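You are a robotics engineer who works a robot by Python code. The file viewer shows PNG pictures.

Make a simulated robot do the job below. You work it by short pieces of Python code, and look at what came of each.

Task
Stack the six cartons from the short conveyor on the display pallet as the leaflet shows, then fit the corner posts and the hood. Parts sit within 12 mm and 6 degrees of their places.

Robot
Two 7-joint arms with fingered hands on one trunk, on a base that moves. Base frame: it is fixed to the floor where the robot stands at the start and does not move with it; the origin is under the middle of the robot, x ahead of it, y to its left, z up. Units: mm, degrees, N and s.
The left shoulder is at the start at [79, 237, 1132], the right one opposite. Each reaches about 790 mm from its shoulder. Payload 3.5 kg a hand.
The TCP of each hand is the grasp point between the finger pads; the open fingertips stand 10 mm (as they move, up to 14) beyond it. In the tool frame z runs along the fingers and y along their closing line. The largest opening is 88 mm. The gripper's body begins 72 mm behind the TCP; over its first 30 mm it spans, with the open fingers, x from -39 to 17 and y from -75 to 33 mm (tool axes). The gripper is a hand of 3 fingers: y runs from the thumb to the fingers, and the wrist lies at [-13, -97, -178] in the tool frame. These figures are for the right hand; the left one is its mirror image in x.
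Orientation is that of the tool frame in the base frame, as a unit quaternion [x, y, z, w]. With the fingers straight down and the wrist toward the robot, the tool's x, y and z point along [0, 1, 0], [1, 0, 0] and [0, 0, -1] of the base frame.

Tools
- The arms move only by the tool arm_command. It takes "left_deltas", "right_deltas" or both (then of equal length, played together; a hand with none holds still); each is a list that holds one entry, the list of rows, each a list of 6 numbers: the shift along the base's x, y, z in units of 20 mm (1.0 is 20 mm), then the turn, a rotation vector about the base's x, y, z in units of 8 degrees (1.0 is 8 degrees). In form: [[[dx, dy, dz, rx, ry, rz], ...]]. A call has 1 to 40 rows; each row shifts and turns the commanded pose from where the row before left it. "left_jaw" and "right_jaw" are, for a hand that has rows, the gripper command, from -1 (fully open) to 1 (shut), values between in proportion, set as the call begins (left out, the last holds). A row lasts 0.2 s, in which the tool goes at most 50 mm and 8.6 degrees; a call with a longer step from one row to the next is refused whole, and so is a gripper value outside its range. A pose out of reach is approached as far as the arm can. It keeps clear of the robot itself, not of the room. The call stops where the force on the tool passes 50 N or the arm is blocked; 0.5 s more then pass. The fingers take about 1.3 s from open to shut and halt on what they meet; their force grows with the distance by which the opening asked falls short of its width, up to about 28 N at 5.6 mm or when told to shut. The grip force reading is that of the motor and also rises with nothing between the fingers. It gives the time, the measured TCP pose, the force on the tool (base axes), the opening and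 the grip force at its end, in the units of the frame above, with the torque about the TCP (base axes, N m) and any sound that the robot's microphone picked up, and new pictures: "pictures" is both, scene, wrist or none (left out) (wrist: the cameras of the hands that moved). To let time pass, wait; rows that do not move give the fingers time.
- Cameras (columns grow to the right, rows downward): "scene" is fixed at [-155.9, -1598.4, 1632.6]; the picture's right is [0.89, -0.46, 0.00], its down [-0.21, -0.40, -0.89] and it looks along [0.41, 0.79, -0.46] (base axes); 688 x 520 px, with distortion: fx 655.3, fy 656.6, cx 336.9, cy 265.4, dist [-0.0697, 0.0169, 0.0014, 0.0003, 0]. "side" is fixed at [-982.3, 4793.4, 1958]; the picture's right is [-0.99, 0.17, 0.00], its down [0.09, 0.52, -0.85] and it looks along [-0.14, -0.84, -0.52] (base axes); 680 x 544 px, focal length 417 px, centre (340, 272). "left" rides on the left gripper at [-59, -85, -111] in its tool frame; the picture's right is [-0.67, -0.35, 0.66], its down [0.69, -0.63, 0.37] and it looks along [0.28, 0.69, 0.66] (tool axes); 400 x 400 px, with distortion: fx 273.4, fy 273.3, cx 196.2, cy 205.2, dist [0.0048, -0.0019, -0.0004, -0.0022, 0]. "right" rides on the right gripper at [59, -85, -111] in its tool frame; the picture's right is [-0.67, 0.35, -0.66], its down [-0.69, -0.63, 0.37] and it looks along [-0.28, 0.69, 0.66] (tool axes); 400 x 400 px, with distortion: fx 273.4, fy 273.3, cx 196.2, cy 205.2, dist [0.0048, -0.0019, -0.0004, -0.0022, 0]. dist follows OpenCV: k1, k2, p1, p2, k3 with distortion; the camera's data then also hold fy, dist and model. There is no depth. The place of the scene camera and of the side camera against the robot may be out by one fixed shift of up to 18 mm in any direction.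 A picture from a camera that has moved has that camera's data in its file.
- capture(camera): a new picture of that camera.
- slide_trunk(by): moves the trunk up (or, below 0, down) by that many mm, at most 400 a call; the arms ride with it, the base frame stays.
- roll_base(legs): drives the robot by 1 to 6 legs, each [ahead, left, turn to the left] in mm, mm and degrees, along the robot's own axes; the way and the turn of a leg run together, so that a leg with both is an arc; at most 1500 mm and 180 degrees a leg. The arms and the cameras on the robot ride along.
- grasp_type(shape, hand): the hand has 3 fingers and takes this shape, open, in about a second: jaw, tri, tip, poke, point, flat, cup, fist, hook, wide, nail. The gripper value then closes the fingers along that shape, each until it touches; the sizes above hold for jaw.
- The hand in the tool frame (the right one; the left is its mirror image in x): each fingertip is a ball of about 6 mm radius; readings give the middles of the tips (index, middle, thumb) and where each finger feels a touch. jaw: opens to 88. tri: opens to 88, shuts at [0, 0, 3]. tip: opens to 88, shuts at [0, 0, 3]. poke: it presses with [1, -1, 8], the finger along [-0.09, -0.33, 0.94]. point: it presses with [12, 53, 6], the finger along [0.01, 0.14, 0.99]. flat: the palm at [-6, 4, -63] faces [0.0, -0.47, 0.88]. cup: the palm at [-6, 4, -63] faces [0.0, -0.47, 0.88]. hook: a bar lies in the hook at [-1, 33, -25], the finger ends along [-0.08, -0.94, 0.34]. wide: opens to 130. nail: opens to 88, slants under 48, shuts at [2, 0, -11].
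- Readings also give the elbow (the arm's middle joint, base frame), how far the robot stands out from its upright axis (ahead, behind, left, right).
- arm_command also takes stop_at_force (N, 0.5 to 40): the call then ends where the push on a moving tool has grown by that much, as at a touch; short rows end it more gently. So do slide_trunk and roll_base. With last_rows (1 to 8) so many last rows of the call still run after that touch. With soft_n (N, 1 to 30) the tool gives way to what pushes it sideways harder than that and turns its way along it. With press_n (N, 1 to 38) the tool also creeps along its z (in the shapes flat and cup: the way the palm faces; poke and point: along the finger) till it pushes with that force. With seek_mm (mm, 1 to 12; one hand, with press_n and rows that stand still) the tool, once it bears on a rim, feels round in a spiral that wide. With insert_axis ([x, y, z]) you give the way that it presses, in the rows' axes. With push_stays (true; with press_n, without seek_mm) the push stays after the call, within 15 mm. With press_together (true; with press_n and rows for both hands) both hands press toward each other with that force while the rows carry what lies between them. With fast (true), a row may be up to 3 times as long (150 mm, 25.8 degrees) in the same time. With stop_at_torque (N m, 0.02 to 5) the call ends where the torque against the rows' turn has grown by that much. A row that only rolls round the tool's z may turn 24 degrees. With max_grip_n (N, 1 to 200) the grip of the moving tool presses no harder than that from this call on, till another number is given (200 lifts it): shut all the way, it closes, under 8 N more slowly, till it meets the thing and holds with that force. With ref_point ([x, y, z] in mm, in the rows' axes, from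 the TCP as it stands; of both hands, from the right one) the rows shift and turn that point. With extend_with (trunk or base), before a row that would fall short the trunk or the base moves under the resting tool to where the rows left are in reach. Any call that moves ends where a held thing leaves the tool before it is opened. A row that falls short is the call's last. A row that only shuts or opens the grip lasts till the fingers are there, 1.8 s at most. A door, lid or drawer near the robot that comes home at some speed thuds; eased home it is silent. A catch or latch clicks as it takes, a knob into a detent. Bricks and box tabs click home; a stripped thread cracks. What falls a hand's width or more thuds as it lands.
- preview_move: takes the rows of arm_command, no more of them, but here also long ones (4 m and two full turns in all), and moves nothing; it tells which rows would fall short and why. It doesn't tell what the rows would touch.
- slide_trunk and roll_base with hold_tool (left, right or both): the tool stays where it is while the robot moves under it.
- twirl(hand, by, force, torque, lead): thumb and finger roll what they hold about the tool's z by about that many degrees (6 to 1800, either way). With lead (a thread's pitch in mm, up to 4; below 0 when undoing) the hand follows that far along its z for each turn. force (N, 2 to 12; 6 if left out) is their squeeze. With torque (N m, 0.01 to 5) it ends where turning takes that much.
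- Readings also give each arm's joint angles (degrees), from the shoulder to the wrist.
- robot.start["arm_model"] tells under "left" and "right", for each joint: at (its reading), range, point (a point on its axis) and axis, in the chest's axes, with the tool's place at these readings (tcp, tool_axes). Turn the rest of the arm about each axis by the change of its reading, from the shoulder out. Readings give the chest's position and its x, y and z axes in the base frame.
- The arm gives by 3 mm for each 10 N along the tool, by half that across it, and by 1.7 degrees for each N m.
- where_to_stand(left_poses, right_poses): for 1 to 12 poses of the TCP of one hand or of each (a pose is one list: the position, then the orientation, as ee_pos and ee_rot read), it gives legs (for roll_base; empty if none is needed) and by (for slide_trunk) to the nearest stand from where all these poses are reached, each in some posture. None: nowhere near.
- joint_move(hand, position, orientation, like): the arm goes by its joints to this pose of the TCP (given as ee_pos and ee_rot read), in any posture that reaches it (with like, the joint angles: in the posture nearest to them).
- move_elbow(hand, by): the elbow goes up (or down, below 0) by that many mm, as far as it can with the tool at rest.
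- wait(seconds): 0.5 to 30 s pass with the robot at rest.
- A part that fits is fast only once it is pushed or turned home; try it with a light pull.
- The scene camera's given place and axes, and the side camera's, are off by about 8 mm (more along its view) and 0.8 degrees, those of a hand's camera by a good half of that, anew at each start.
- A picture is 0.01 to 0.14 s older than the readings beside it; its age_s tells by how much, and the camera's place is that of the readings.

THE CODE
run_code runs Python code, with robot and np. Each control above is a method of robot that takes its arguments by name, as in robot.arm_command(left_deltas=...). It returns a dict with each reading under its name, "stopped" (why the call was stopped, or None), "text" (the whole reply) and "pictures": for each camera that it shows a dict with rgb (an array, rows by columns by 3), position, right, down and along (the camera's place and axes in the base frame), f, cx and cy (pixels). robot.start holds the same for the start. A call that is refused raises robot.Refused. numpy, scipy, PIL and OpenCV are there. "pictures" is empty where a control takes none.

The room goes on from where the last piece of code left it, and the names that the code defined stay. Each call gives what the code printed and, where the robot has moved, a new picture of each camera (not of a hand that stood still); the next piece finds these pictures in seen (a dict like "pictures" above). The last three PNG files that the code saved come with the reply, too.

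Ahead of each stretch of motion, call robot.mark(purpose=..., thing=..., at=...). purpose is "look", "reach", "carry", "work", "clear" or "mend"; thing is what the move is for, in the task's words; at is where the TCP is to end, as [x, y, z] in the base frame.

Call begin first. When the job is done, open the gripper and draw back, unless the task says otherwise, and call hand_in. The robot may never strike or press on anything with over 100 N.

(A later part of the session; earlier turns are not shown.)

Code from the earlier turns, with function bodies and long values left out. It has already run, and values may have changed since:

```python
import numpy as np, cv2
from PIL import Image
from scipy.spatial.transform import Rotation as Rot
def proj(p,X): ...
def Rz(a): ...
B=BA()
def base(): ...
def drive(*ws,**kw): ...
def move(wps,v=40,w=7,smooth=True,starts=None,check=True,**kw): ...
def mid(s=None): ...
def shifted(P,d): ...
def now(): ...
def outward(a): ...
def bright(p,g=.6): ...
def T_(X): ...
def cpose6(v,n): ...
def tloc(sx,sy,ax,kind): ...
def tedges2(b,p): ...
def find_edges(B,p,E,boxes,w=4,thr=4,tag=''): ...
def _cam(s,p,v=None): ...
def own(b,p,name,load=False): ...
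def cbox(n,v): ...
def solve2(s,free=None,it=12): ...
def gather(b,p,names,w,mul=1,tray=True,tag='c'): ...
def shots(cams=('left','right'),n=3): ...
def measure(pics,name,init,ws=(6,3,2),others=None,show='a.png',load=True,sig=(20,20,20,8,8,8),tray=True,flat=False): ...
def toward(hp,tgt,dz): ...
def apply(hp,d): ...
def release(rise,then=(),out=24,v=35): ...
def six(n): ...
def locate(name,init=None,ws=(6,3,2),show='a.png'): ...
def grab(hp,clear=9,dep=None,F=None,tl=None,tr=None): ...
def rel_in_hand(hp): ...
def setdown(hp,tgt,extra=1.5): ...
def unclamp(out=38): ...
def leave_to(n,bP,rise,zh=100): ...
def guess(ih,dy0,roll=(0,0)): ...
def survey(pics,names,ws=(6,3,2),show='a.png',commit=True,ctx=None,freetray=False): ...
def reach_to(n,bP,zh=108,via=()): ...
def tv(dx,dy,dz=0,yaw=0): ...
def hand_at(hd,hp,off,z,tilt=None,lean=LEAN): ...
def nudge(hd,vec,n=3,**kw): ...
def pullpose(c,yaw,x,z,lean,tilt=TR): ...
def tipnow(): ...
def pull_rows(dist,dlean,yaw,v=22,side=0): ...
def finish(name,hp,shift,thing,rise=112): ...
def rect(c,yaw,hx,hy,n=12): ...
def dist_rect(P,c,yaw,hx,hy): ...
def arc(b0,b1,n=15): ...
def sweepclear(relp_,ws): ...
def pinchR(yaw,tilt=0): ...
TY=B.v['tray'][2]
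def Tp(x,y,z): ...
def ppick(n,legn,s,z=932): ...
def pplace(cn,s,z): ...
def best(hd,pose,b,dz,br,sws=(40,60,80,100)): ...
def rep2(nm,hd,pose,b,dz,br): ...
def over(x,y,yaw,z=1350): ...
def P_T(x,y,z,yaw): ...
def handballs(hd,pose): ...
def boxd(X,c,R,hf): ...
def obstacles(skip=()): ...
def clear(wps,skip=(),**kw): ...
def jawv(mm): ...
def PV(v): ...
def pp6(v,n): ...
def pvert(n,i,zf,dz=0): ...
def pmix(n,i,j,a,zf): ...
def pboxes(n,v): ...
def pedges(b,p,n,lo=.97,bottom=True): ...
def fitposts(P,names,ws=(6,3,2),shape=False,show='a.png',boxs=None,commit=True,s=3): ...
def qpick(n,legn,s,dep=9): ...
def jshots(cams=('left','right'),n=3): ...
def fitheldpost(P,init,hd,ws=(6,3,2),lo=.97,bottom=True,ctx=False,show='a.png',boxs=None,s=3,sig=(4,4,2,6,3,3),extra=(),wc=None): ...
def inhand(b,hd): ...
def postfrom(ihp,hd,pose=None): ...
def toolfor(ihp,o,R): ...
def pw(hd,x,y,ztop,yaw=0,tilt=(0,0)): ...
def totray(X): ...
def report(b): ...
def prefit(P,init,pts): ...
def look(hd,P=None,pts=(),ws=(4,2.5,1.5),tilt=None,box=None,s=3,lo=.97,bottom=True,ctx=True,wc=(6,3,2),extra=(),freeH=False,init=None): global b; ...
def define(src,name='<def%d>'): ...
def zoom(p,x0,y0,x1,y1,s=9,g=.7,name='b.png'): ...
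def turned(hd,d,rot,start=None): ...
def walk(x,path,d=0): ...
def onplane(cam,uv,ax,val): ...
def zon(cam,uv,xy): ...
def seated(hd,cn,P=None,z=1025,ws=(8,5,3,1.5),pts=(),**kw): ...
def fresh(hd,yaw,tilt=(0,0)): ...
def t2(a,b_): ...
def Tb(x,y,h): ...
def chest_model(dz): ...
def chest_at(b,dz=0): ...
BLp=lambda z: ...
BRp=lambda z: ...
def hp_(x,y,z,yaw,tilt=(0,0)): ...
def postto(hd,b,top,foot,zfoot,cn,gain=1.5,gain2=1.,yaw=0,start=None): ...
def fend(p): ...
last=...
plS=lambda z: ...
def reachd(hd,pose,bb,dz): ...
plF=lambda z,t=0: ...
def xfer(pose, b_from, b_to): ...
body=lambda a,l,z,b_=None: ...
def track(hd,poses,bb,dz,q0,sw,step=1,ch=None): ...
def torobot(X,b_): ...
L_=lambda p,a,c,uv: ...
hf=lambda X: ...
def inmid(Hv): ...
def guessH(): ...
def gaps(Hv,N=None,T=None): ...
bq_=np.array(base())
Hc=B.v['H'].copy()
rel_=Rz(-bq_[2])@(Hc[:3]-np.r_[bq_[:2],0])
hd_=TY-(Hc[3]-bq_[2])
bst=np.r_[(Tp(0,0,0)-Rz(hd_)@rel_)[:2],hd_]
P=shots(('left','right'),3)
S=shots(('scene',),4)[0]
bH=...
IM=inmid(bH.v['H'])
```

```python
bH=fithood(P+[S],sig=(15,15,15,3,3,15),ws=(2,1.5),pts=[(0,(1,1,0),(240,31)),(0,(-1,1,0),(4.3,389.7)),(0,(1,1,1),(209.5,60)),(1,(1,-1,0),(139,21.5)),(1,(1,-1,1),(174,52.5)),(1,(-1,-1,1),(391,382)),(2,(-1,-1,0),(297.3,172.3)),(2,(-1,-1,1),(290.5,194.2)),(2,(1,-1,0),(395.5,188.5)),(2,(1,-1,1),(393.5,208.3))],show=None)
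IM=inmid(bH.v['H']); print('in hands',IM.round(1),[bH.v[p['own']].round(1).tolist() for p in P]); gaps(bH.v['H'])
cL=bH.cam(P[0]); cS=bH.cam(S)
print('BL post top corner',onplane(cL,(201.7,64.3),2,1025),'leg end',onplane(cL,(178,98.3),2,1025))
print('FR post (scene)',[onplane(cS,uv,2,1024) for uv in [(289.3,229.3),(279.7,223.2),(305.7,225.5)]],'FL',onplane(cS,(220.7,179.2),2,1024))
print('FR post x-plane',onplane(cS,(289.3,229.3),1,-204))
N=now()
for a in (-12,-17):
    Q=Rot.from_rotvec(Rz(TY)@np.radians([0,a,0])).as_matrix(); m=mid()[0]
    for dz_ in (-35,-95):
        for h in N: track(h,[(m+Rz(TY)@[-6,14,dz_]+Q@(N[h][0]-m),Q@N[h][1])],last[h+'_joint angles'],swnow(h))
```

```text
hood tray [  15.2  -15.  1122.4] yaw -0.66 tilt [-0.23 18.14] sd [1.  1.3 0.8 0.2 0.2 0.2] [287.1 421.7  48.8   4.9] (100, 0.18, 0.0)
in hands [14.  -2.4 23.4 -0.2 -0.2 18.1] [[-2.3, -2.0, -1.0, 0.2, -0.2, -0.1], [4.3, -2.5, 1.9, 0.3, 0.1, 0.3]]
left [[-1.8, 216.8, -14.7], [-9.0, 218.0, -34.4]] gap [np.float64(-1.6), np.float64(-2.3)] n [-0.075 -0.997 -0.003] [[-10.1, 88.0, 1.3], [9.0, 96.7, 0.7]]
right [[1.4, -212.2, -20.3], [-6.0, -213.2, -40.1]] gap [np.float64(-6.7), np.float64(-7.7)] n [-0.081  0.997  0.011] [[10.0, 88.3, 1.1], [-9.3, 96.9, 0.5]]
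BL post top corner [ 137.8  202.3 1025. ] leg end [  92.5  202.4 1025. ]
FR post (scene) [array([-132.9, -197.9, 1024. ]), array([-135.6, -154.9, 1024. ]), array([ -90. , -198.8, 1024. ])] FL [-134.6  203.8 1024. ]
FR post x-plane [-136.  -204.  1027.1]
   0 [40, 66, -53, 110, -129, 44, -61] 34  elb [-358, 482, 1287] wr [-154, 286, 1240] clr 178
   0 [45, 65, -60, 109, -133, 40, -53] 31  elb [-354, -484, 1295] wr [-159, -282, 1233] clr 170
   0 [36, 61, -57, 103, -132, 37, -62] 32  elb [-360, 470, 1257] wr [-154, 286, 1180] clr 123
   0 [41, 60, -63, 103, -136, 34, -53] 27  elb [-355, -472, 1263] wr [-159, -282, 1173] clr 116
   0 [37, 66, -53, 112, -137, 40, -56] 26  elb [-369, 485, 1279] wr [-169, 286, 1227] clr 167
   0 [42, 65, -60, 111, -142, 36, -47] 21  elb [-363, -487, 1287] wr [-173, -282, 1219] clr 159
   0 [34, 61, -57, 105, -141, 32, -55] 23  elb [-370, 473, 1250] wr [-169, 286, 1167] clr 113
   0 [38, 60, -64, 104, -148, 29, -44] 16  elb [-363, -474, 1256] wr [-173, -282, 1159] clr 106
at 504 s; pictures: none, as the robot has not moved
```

```python
define('''
def hoodto(x,y,z,pitch=0,yaw=0,n=7,F=20,post=1,toe=0):
    Hv=B.v['H']; Rt=R6d(np.r_[0,0,0,TY+yaw,0,pitch]); rot=np.degrees(rv(Rt@R6d(Hv).T)); d=Tp(x,y,z)-Hv[:3]
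    print('d',(Rz(-TY)@d).round(1),'rot',(Rz(-TY)@rot).round(1))
    return adjust(d=d,rot=rot,n=n,F=F,post=post,toe=toe,ref=Hv[:3])
''')
r=hoodto(0,-0.3,1096,pitch=-1.0,n=8)
P=shots(('left','right'),3); S=shots(('scene',),4)[0]
Image.fromarray(np.hstack([bright(p,.8)['rgb'] for p in P]).astype(np.uint8)).resize((1600,800),Image.BICUBIC).save('b.png')
zoom(S,200,130,410,260,s=7,name='c.png')
```

```text
d [-15.2  14.7 -26.4] rot [  0.1 -19.1   0.7]
t 506.0 stopped: None base [-36.2, -150.2, 3.8] chest [-67.4, -152.7, 1368.5]
  l [428.8, 56.7, 1115.0] F [-1.9, 18.6, -0.6] T [0.94, 0.14, 0.94] q [33, 66, -50, 114, -142, 40, -54] elb [79, 348, 1272]
  r [456.3, -267.3, 1110.2] F [1.3, -18.5, -1.1] T [-1.03, -0.01, -0.96] q [37, 63, -54, 112, -143, 38, -52] elb [165, -621, 1271]
  | left_touch: [[-10.2, 78.2, -17.6], [9.3, 89.3, -15.0], -]
  | right_touch: [[10.7, 80.0, -16.3], [-9.2, 88.1, -13.0], -]
  | left joints allow a turn about the tool's z of: [230.0, -360.0]
  | right joints allow a turn about the tool's z of: [360.0, -230.0]
  mid [ 492.5 -100.8 1067.3] 409.9
at 506 s; pictures: scene, right, left, side, b.png, c.png
```

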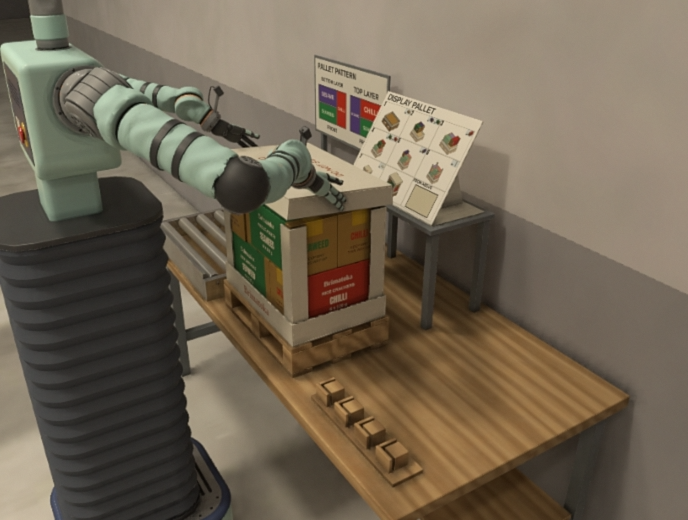

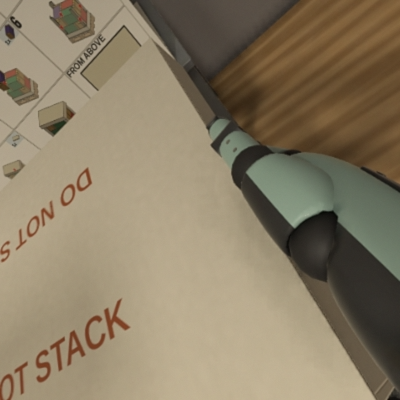

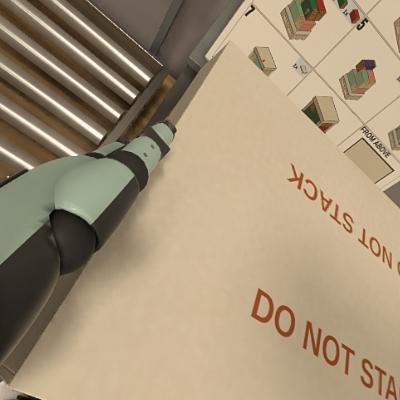

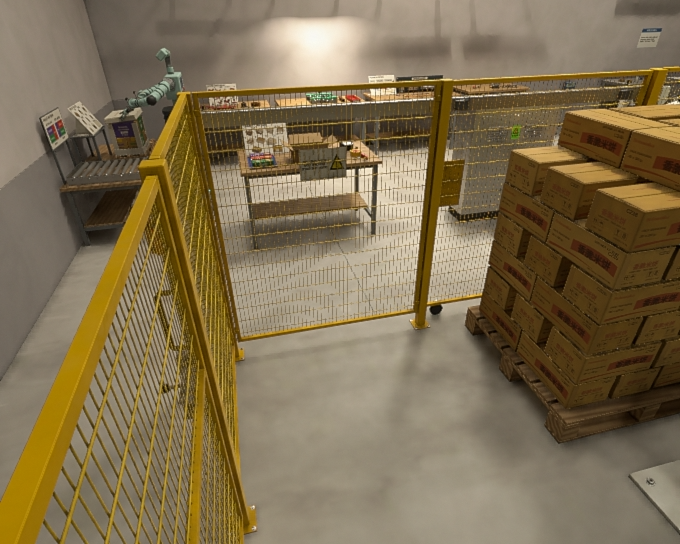

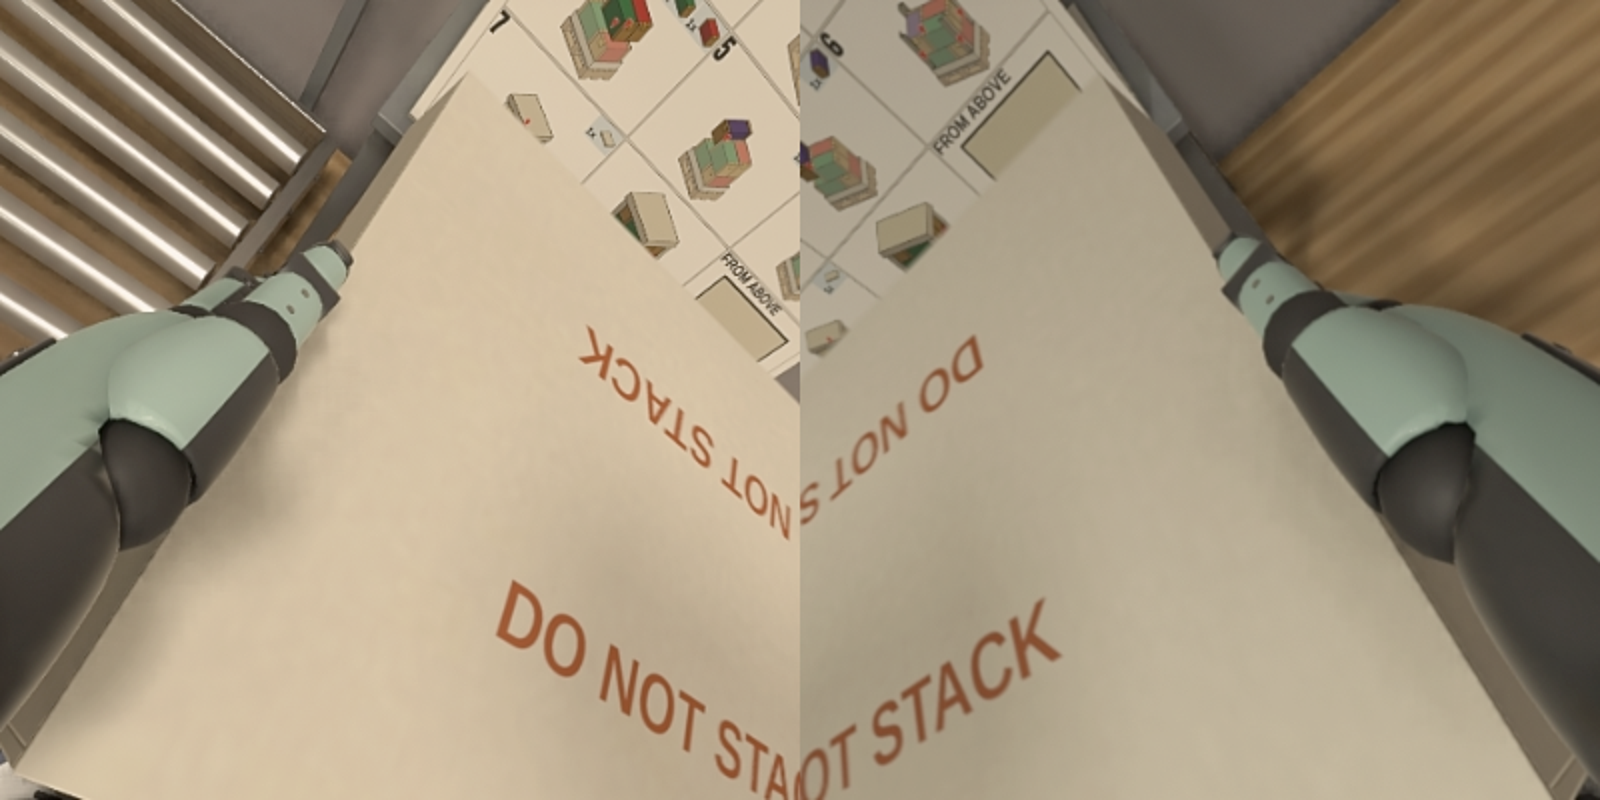

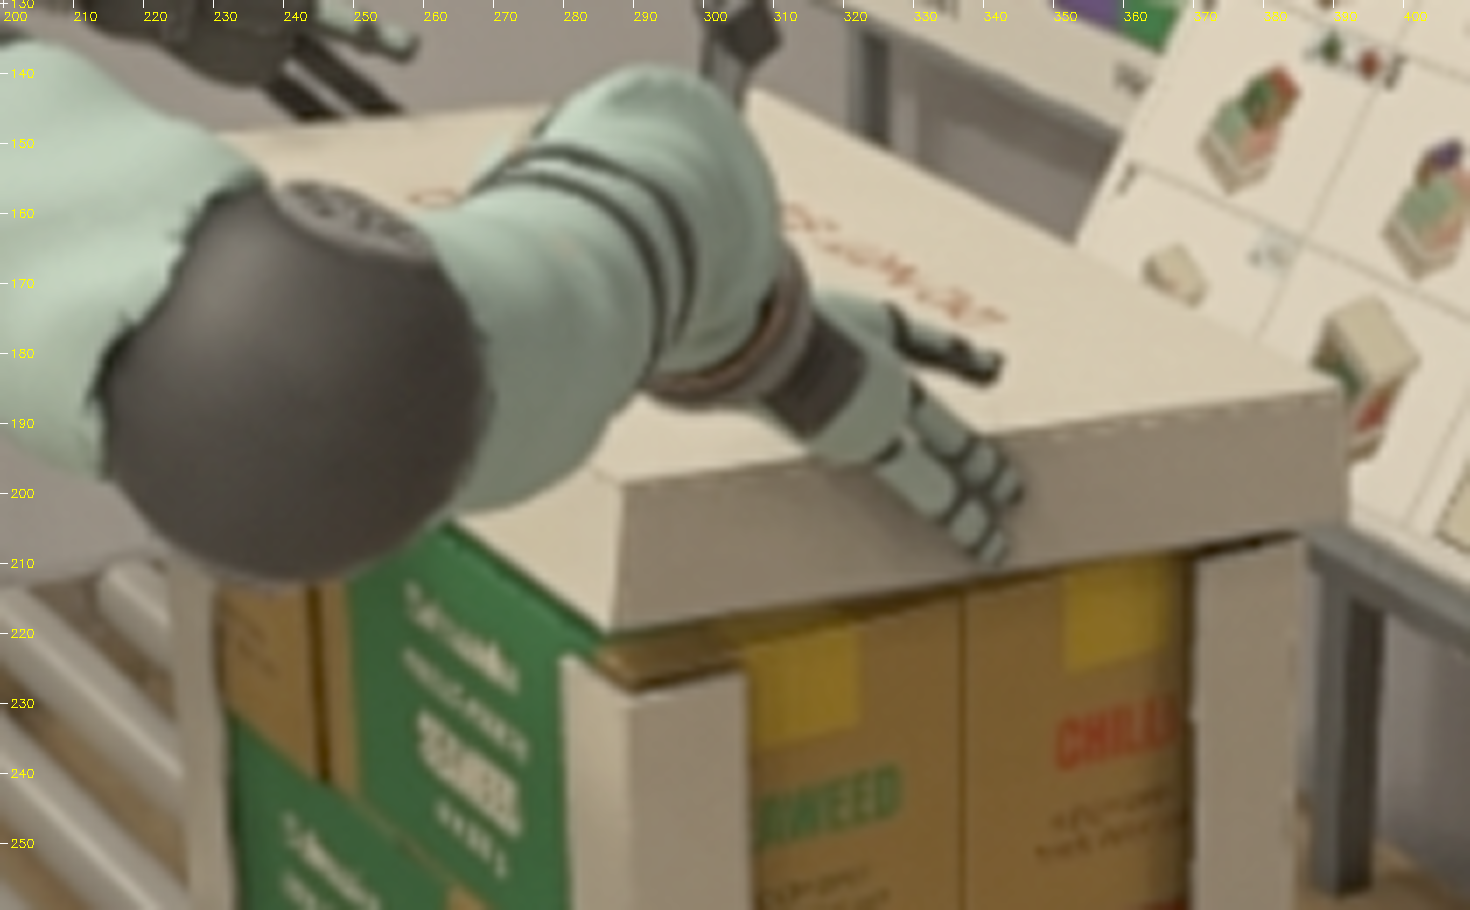

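```python
bH=fithood(P+[S],sig=(10,10,10,3,3,10),ws=(2,1.5),pts=[(0,(1,1,0),(234.5,35.5)),(0,(-1,1,0),(9,387)),(1,(1,-1,0),(149.5,36)),(2,(-1,-1,0),(288.3,198.5)),(2,(-1,-1,1),(286.5,220)),(2,(1,-1,0),(390.5,185.3)),(2,(1,-1,1),(392.3,204.5)),(2,(1,1,0),(306.3,142))])
IM=inmid(bH.v['H']); print('in hands',IM.round(1),[bH.v[p['own']].round(1).tolist() for p in P]); gaps(bH.v['H'])
print([totray(hv_('H',sx,sy,1)(bH.v)).round(1) for sx in (-1,1) for sy in (1,-1)])
cS=bH.cam(S)
for nm,X,uv in [('FR post',Tp(-136.5,-204,1025),(289.3,229)),('BR post',Tp(137.5,-203.5,1025),(385.5,206.7)),('FR rim',Tp(-141.35,-206.85,774.3),(293,325))]: print(nm,proj(cS,X).round(1),uv)
```

```text
hood tray [   3.3    1.7 1095. ] yaw 0.19 tilt [0.46 4.68] sd [0.9 1.4 0.8 0.1 0.2 0.2] [287.1 421.7  48.8   4.9] (95, 0.28, 0.01)
in hands [ 8.4 -1.5 27.8 -0.1  0.5  4.7] [[-2.8, 1.7, 2.4, 0.2, 0.3, 0.1], [2.3, -0.1, 0.7, 0.2, -0.0, -0.1]]
left [[-2.5, 216.7, -16.8], [-6.7, 217.9, -38.0]] gap [np.float64(-1.8), np.float64(-2.8)] n [-0.08  -0.997 -0.002] [[-10.2, 87.0, 0.1], [8.9, 97.2, -0.6]]
right [[-0.6, -212.7, -19.4], [-5.7, -213.0, -40.1]] gap [np.float64(-6.1), np.float64(-7.8)] n [-0.078  0.997  0.002] [[10.5, 87.9, 1.7], [-8.7, 97.0, 1.7]]
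[array([-149.2,  217.3, 1060.2]), array([-147.9, -214.2, 1056.8]), array([ 146.7,  218.4, 1036. ]), array([ 148. , -213.1, 1032.6])]
FR post [[289.1 230.2]] (289.3, 229)
BR post [[386.2 206.6]] (385.5, 206.7)
FR rim [[291.1 324.1]] (293, 325)
at 506 s; pictures: a.png
```

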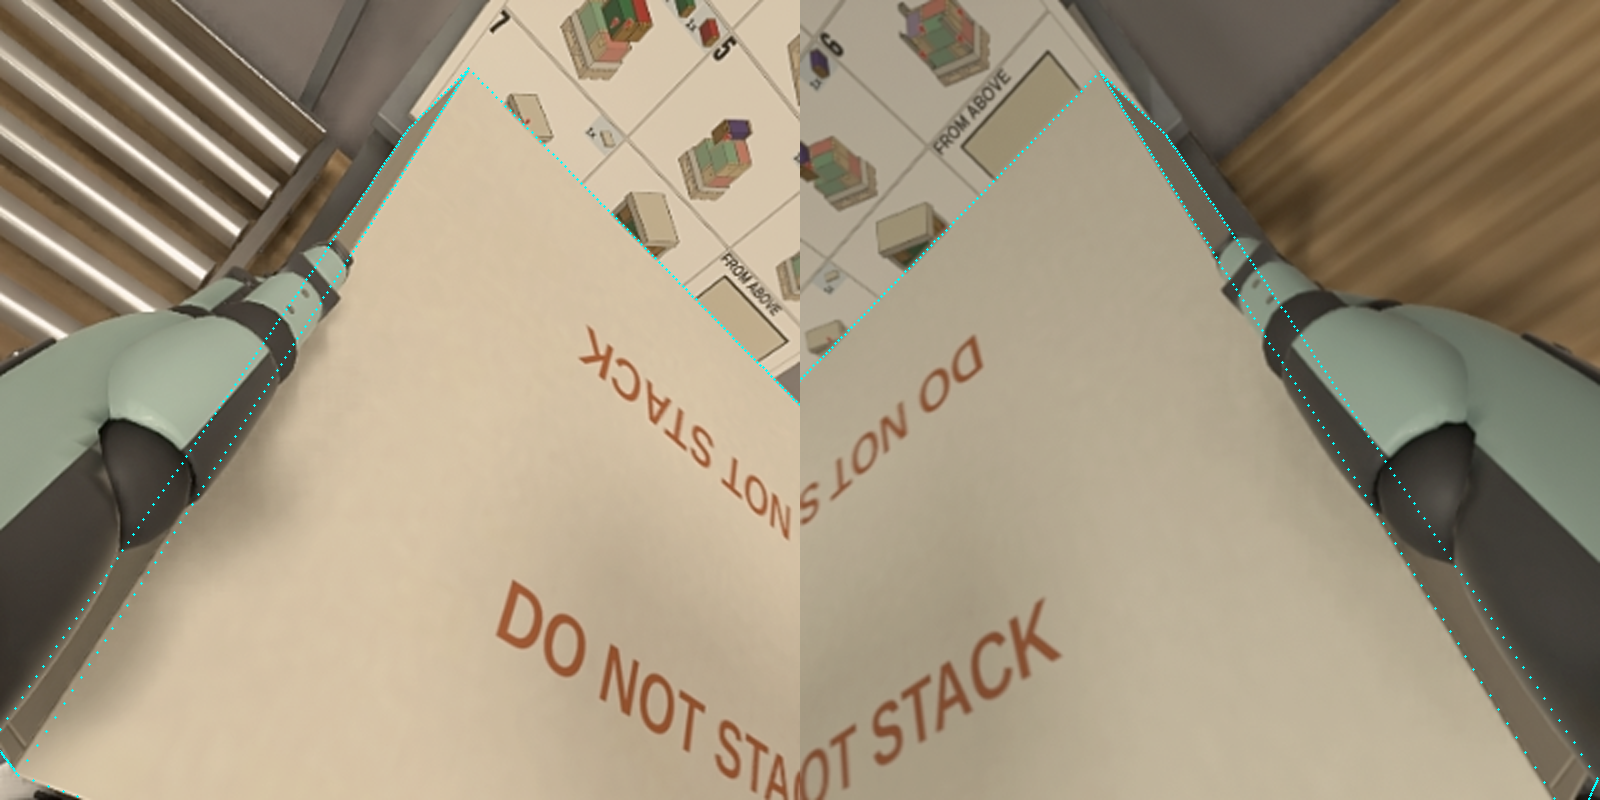

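```python
robot.mark(purpose='work',thing='hood (fit over the posts)',at=(now()['right'][0]+[0,0,-64]).round().tolist())
r=hoodto(1.0,-1.0,1054,pitch=1.2,n=8,post=0)
P=shots(('left','right'),3); S=shots(('scene',),4)[0]
zoom(S,200,140,410,270,s=7,name='c.png')
```

```text
d [ -2.3  -2.7 -41. ] rot [-0.5 -3.5 -0.2]
t 508.3 stopped: None base [-36.2, -150.2, 3.8] chest [-67.8, -152.8, 1368.5]
  l [426.9, 53.1, 1069.7] F [-2.1, 20.3, -0.2] T [0.98, 0.12, 1.07] q [26, 60, -48, 109, -150, 34, -54] elb [70, 340, 1234]
  r [454.0, -271.1, 1067.9] F [0.9, -19.9, -0.3] T [-1.0, -0.06, -1.02] q [29, 58, -52, 108, -152, 34, -51] elb [143, -611, 1229]
  | left_touch: [[-9.9, 79.1, -16.1], [8.9, 86.2, -12.9], -]
  | right_touch: [[9.9, 81.0, -18.1], [-9.1, 89.4, -14.2], -]
  | left joints allow a turn about the tool's z of: [220.0, -360.0]
  | right joints allow a turn about the tool's z of: [360.0, -220.0]
  mid [ 493.  -104.8 1026.7] 410.5
at 508 s; pictures: scene, right, left, side, c.png
```

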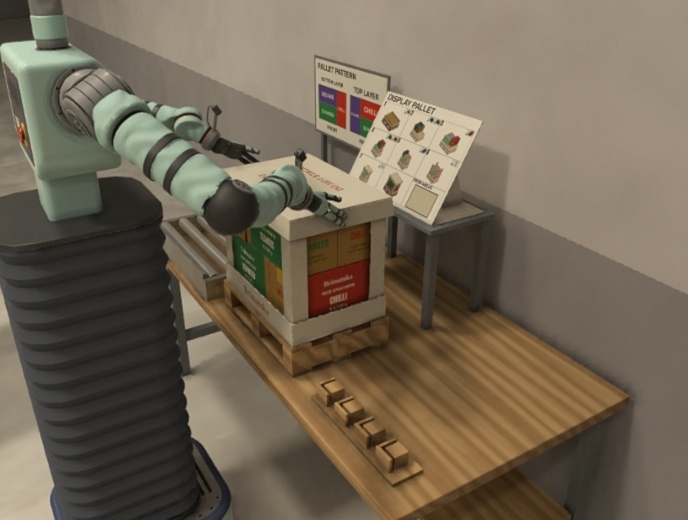

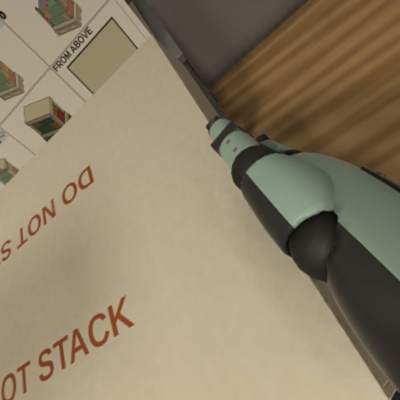

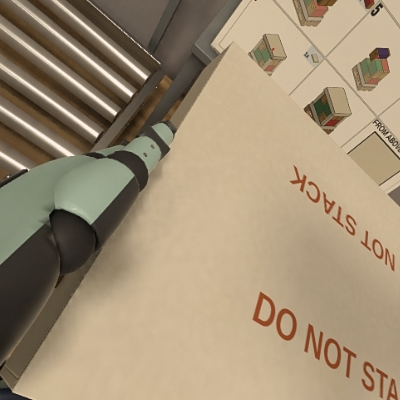

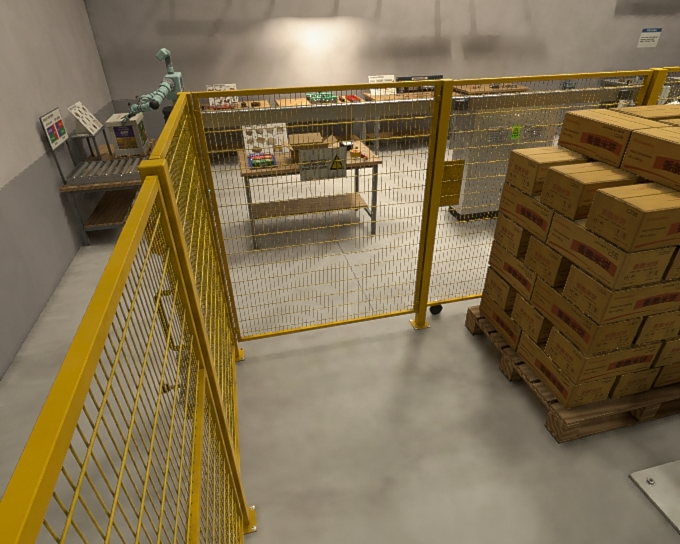

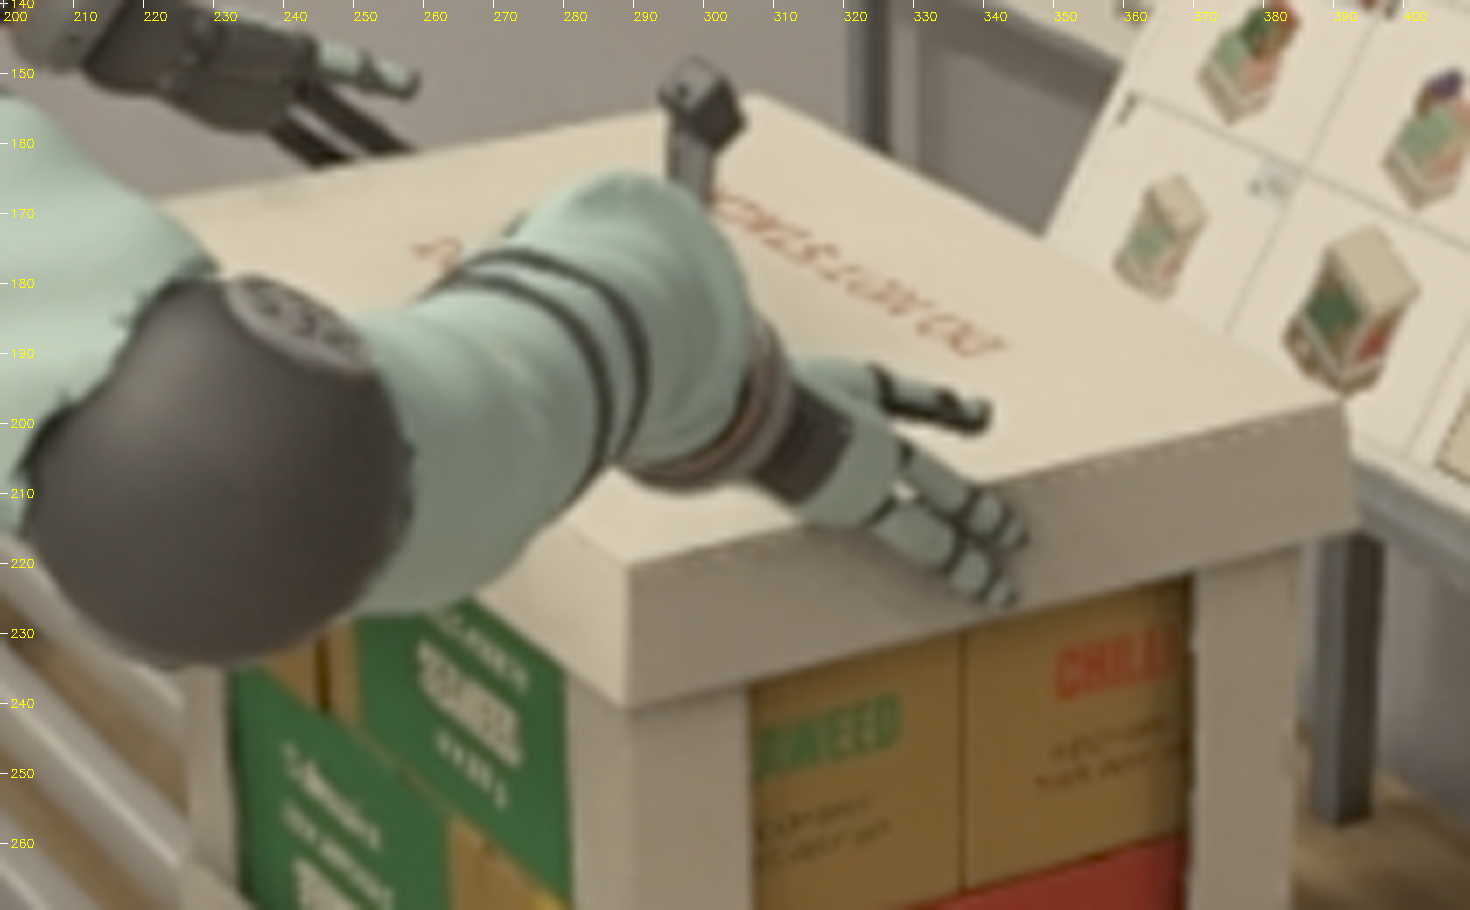

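```python
bH=fithood(P+[S],sig=(10,10,10,3,3,10),ws=(2,1.5),pts=[(0,(1,1,0),(234.5,42)),(0,(-1,1,0),(13,391)),(1,(1,-1,0),(149,34)),(2,(-1,-1,0),(289.3,220.3)),(2,(-1,-1,1),(288.5,240.7)),(2,(1,-1,0),(391.3,196.5)),(2,(1,-1,1),(393.7,215)),(2,(1,1,0),(307,153))])
IM=inmid(bH.v['H']); print('in hands',IM.round(1),[bH.v[p['own']].round(1).tolist() for p in P]); gaps(bH.v['H'])
print([totray(hv_('H',sx,sy,1)(bH.v)).round(1) for sx in (-1,1) for sy in (1,-1)], totray(mid()[0]))
```

```text
hood tray [   1.7   -3.  1053.7] yaw 0.11 tilt [-0.18  0.4 ] sd [0.9 1.4 0.8 0.1 0.2 0.2] [287.1 421.7  48.8   4.9] (83, 0.23, 0.01)
in hands [ 6.6 -2.1 27.  -0.2 -0.2  0.4] [[-1.7, -0.0, -0.4, -0.3, 0.2, 0.1], [1.0, -0.9, 0.0, -0.1, -0.1, 0.0]]
left [[-2.2, 216.3, -15.2], [-8.8, 216.7, -35.9]] gap [np.float64(-2.1), np.float64(-3.7)] n [-0.079 -0.997 -0.006] [[-10.6, 87.4, 1.7], [9.4, 95.8, 1.9]]
right [[-0.9, -214.3, -18.8], [-6.6, -215.0, -39.2]] gap [np.float64(-4.4), np.float64(-5.7)] n [-0.075  0.997  0.002] [[9.9, 88.0, -0.6], [-9.4, 96.7, -0.9]]
[array([-147.5,  212.3, 1005.2]), array([-146.6, -219.1, 1006.6]), array([ 149.4,  212.9, 1003.2]), array([ 150.2, -218.6, 1004.5])] [  -4.91426905   -0.87062414 1026.68058845]
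at 508 s; pictures: a.png
```

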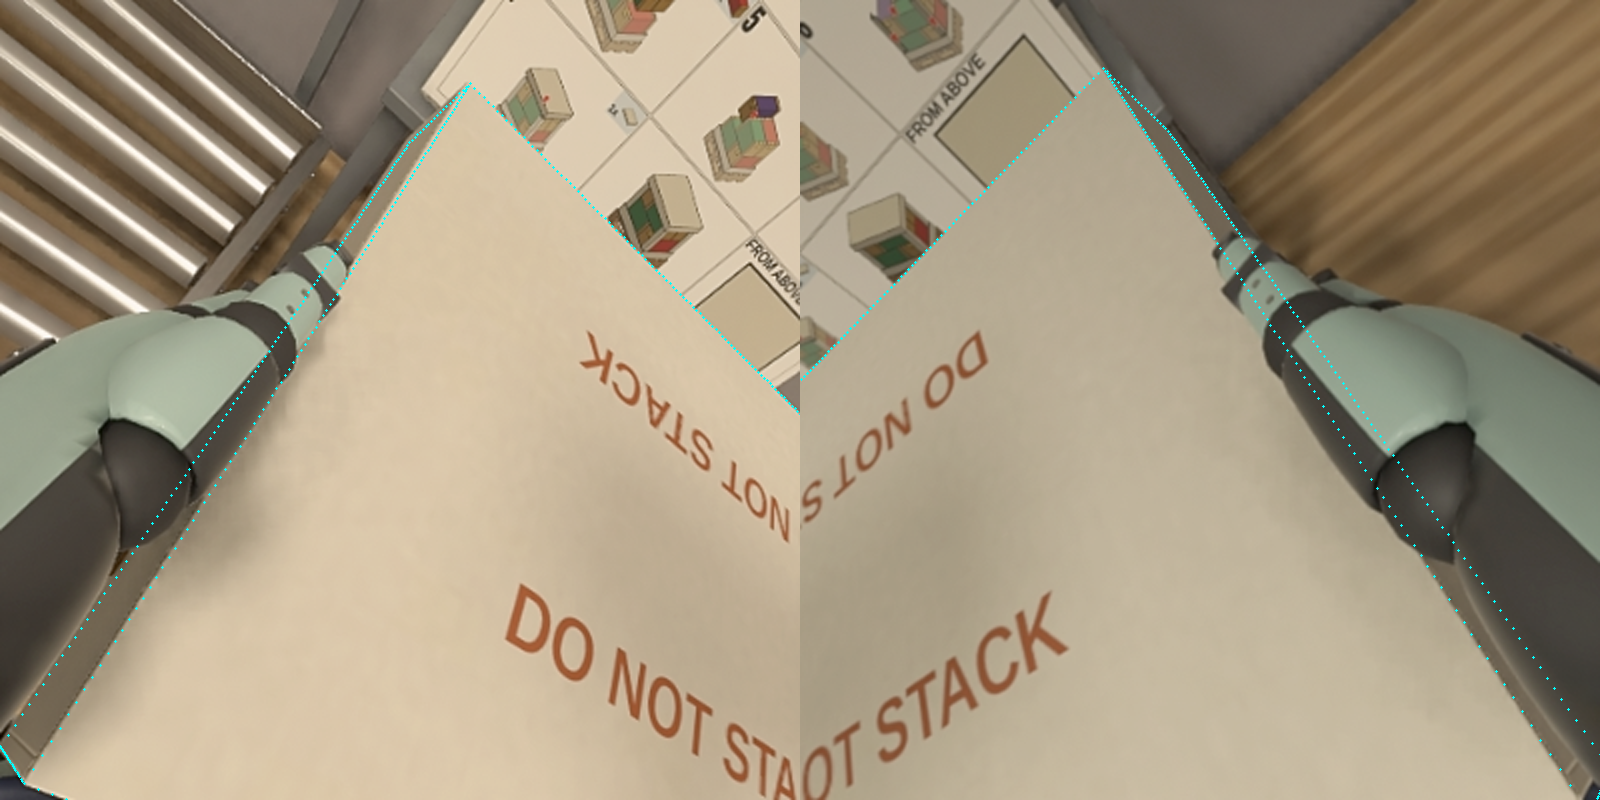

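```python
r=hoodto(0.3,-1.0,1028.5,pitch=0,n=8,post=2,F=18)
print([l for l in r['text'].split('\n') if 'mean' in l])
P=shots(('left','right'),3); S=shots(('scene',),4)[0]
zoom(S,200,140,410,270,s=7,name='c.png')
```

```text
d [ -1.4   2.  -25.2] rot [ 0.2 -0.4 -0.1]
t 510.8 stopped: None base [-36.2, -150.2, 3.8] chest [-67.6, -153.1, 1367.2]
  l [424.5, 57.4, 1045.5] F [-1.0, 18.4, 2.8] T [1.02, -0.01, 0.98] q [24, 58, -49, 106, -150, 30, -55] elb [64, 331, 1223]
  r [452.2, -271.3, 1041.7] F [1.4, -17.3, 2.4] T [-1.0, -0.21, -0.94] q [27, 56, -52, 104, -153, 30, -52] elb [143, -605, 1213]
  | left_touch: [[-8.4, 78.9, -16.6], [8.6, 87.3, -14.1], -]
  | right_touch: [-, [-7.5, 87.4, -11.5], -]
  | left joints allow a turn about the tool's z of: [160.0, -160.0]
  | right joints allow a turn about the tool's z of: [150.0, -150.0]
  mid [ 491.6 -102.6 1002.2] 414.6
['left_mean force: [-1.48, 17.86, 1.92]', 'right_mean force: [1.31, -17.71, 1.71]']
at 511 s; pictures: scene, right, left, side, c.png
```

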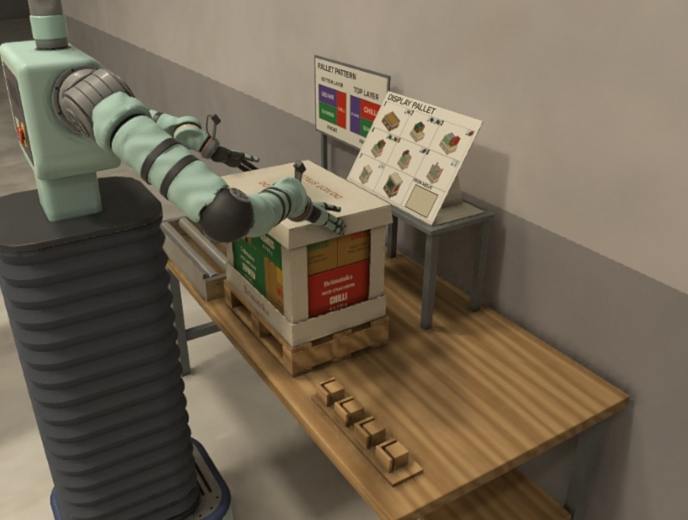

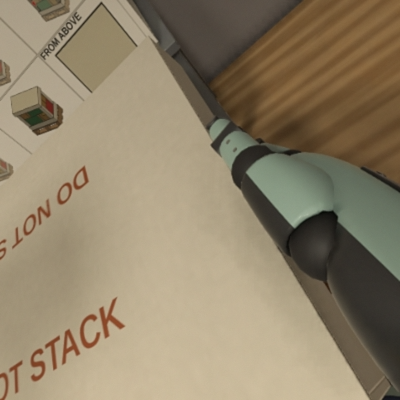

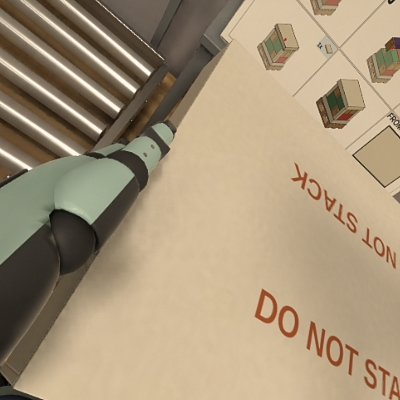

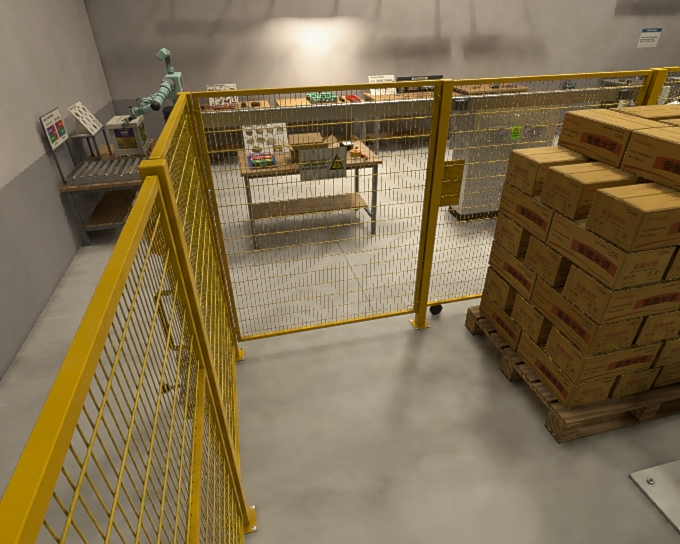

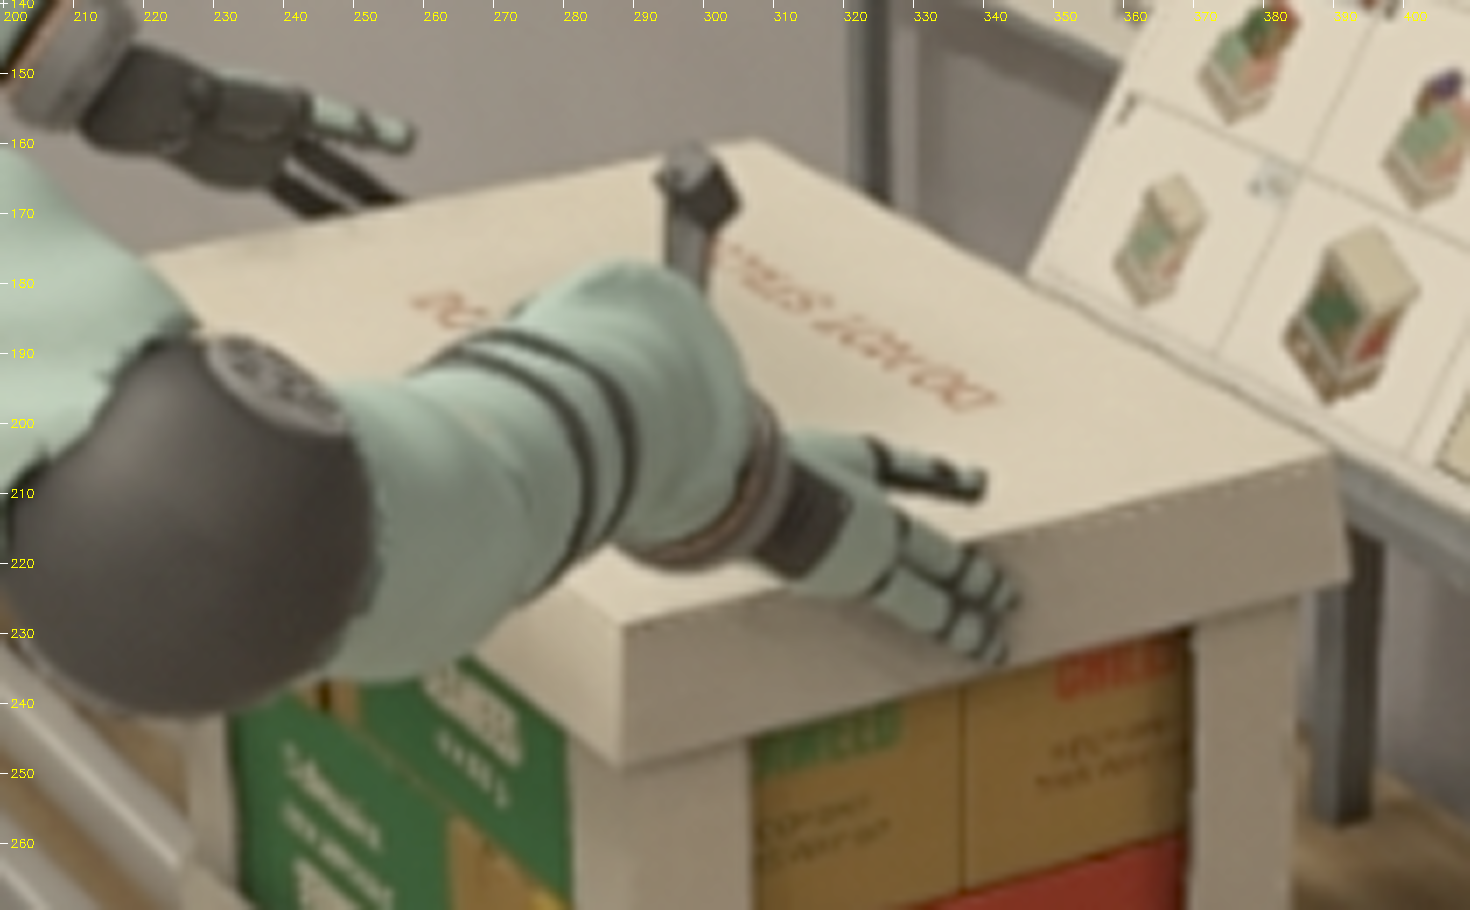

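```python
N=now(); o=outward(34)
robot.mark(purpose='clear',thing='hood',at=(N['right'][0]+o['right']+Rz(TY)@[-200,-20,60]).round().tolist())
r=move([shifted(N,o)],v=9,smooth=False)
P=shots(('left','right'),3); S=shots(('scene',),4)[0]
zoom(S,200,140,410,270,s=7,name='c.png')
print([l for l in r['text'].split('\n') if 'touch' in l])
```

```text
t 512.3 stopped: None base [-36.2, -150.2, 3.8] chest [-67.6, -153.2, 1367.2]
  l [419.1, 79.6, 1047.6] F [-0.5, -0.3, 0.8] T [-0.06, -0.02, -0.01] q [26, 64, -54, 103, -137, 20, -59] elb [60, 348, 1245]
  r [450.1, -294.8, 1043.3] F [-0.7, 0.2, -0.2] T [0.02, 0.02, -0.03] q [29, 61, -56, 102, -141, 20, -55] elb [141, -621, 1238]
  | left joints allow a turn about the tool's z of: [140.0, -150.0]
  | right joints allow a turn about the tool's z of: [150.0, -140.0]
   err l [ -2.5 -11.7   2.1] [-1.9 -0.1 -2.1]
   err r [-5.  10.4  1.6] [1.9 0.3 2. ]
[]
at 512 s; pictures: scene, right, left, side, c.png
```

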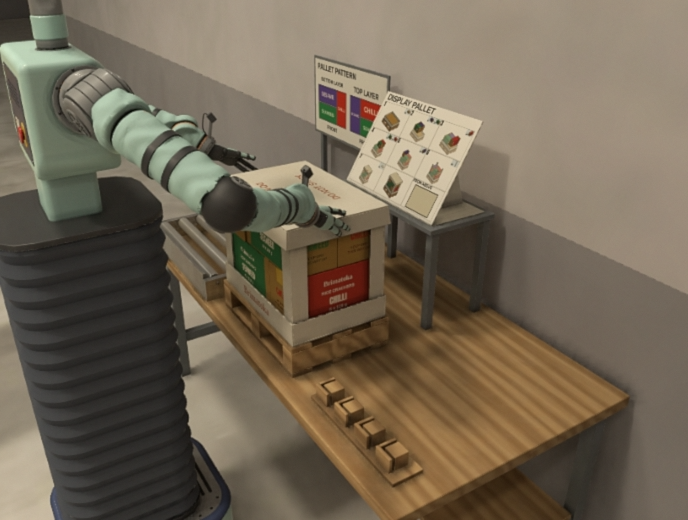

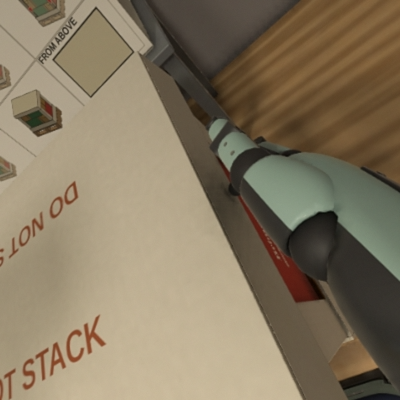

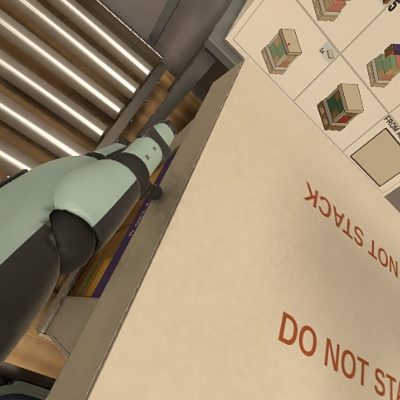

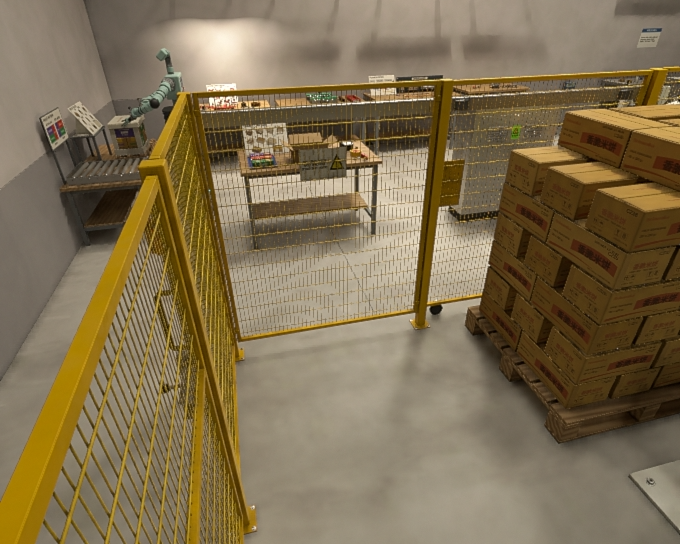

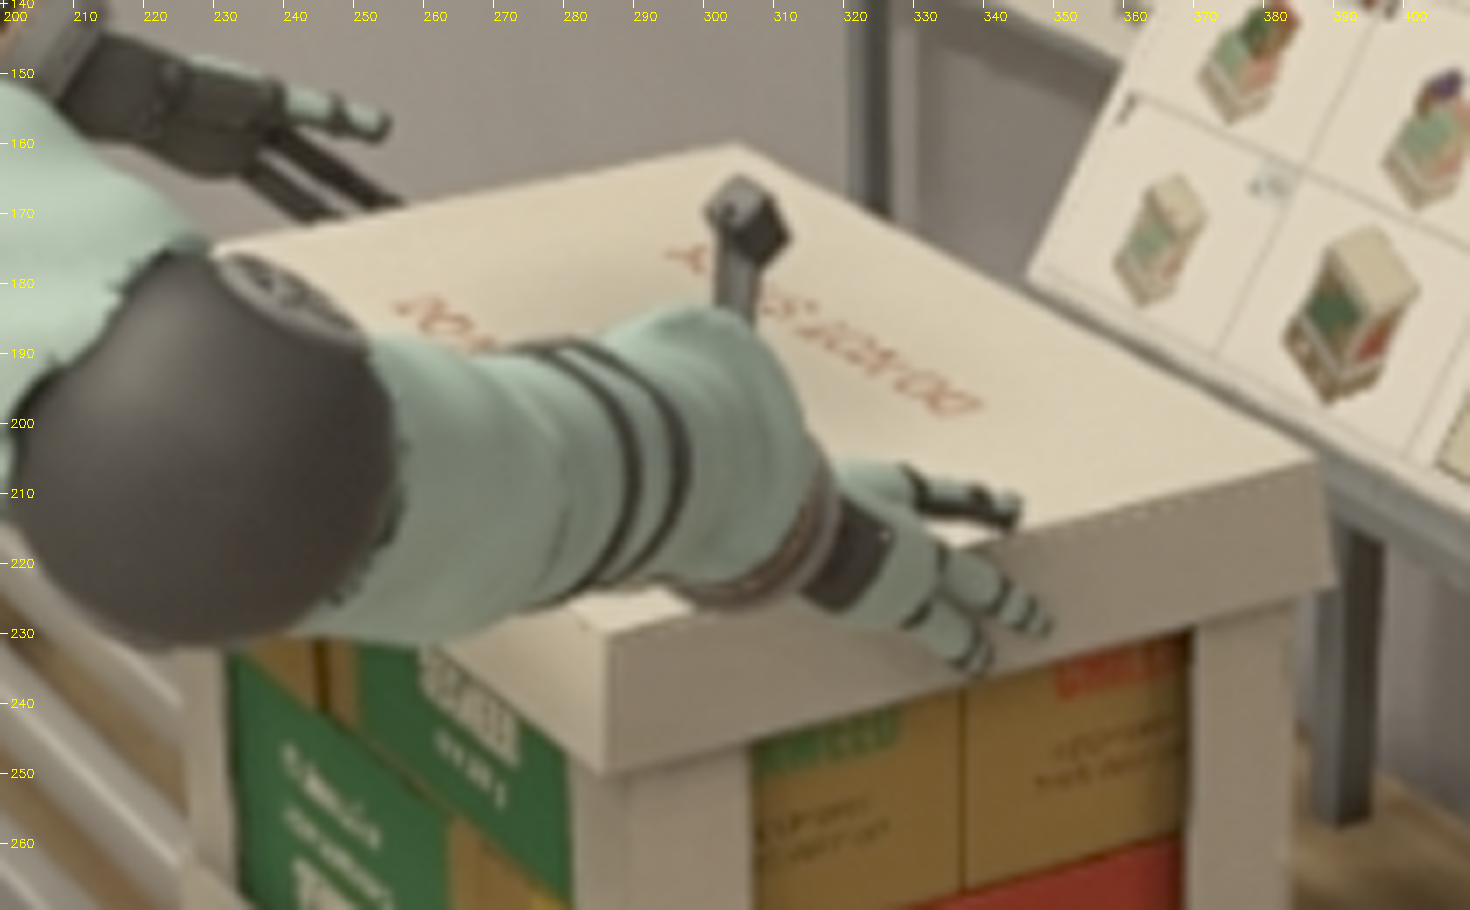

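```python
B.par('H',np.r_[Tp(-4,-1,1029.5),TY,0,0])
bH=fithood(P+[S],sig=(10,10,5,3,2,2),ws=(2,1.5),pts=[(0,(1,1,0),(245,59.5)),(1,(1,-1,0),(141,54)),(2,(-1,-1,0),(286,230.3)),(2,(-1,-1,1),(285.3,250.3)),(2,(1,-1,0),(387.3,205)),(2,(1,-1,1),(390.5,223)),(2,(1,1,0),(305,160))])
print([bH.v[p['own']].round(1).tolist() for p in P]); gaps(bH.v['H'])
print([totray(hv_('H',sx,sy,1)(bH.v)).round(1) for sx in (-1,1) for sy in (1,-1)])
```

```text
hood tray [  -6.7   -1.2 1031.6] yaw 0.22 tilt [-0.03  0.08] sd [1.  1.5 0.9 0.1 0.2 0.2] [287.1 421.7  48.8   4.9] (90, 0.32, 0.01)
[[-1.9, -1.8, -0.4, -0.1, 0.1, -0.1], [-0.1, -1.7, -2.2, -0.3, 0.0, 0.1]]
left [[2.8, 239.1, -16.5], [-8.9, 219.5, -32.5]] gap [np.float64(20.6), np.float64(-0.6)] n [-0.12  -0.992  0.028] [[-10.4, 86.9, 0.9], [8.3, 90.4, 21.3]]
right [[3.5, -234.3, -22.0], [-9.4, -218.8, -38.8]] gap [np.float64(15.3), np.float64(-2.0)] n [-0.113  0.993  0.034] [[10.0, 88.1, 1.0], [-10.5, 90.6, 17.4]]
[array([-156. ,  213.9,  982.9]), array([-154.4, -217.6,  983.1]), array([140.8, 215. , 982.5]), array([ 142.5, -216.5,  982.7])]
at 512 s; pictures: a.png
```

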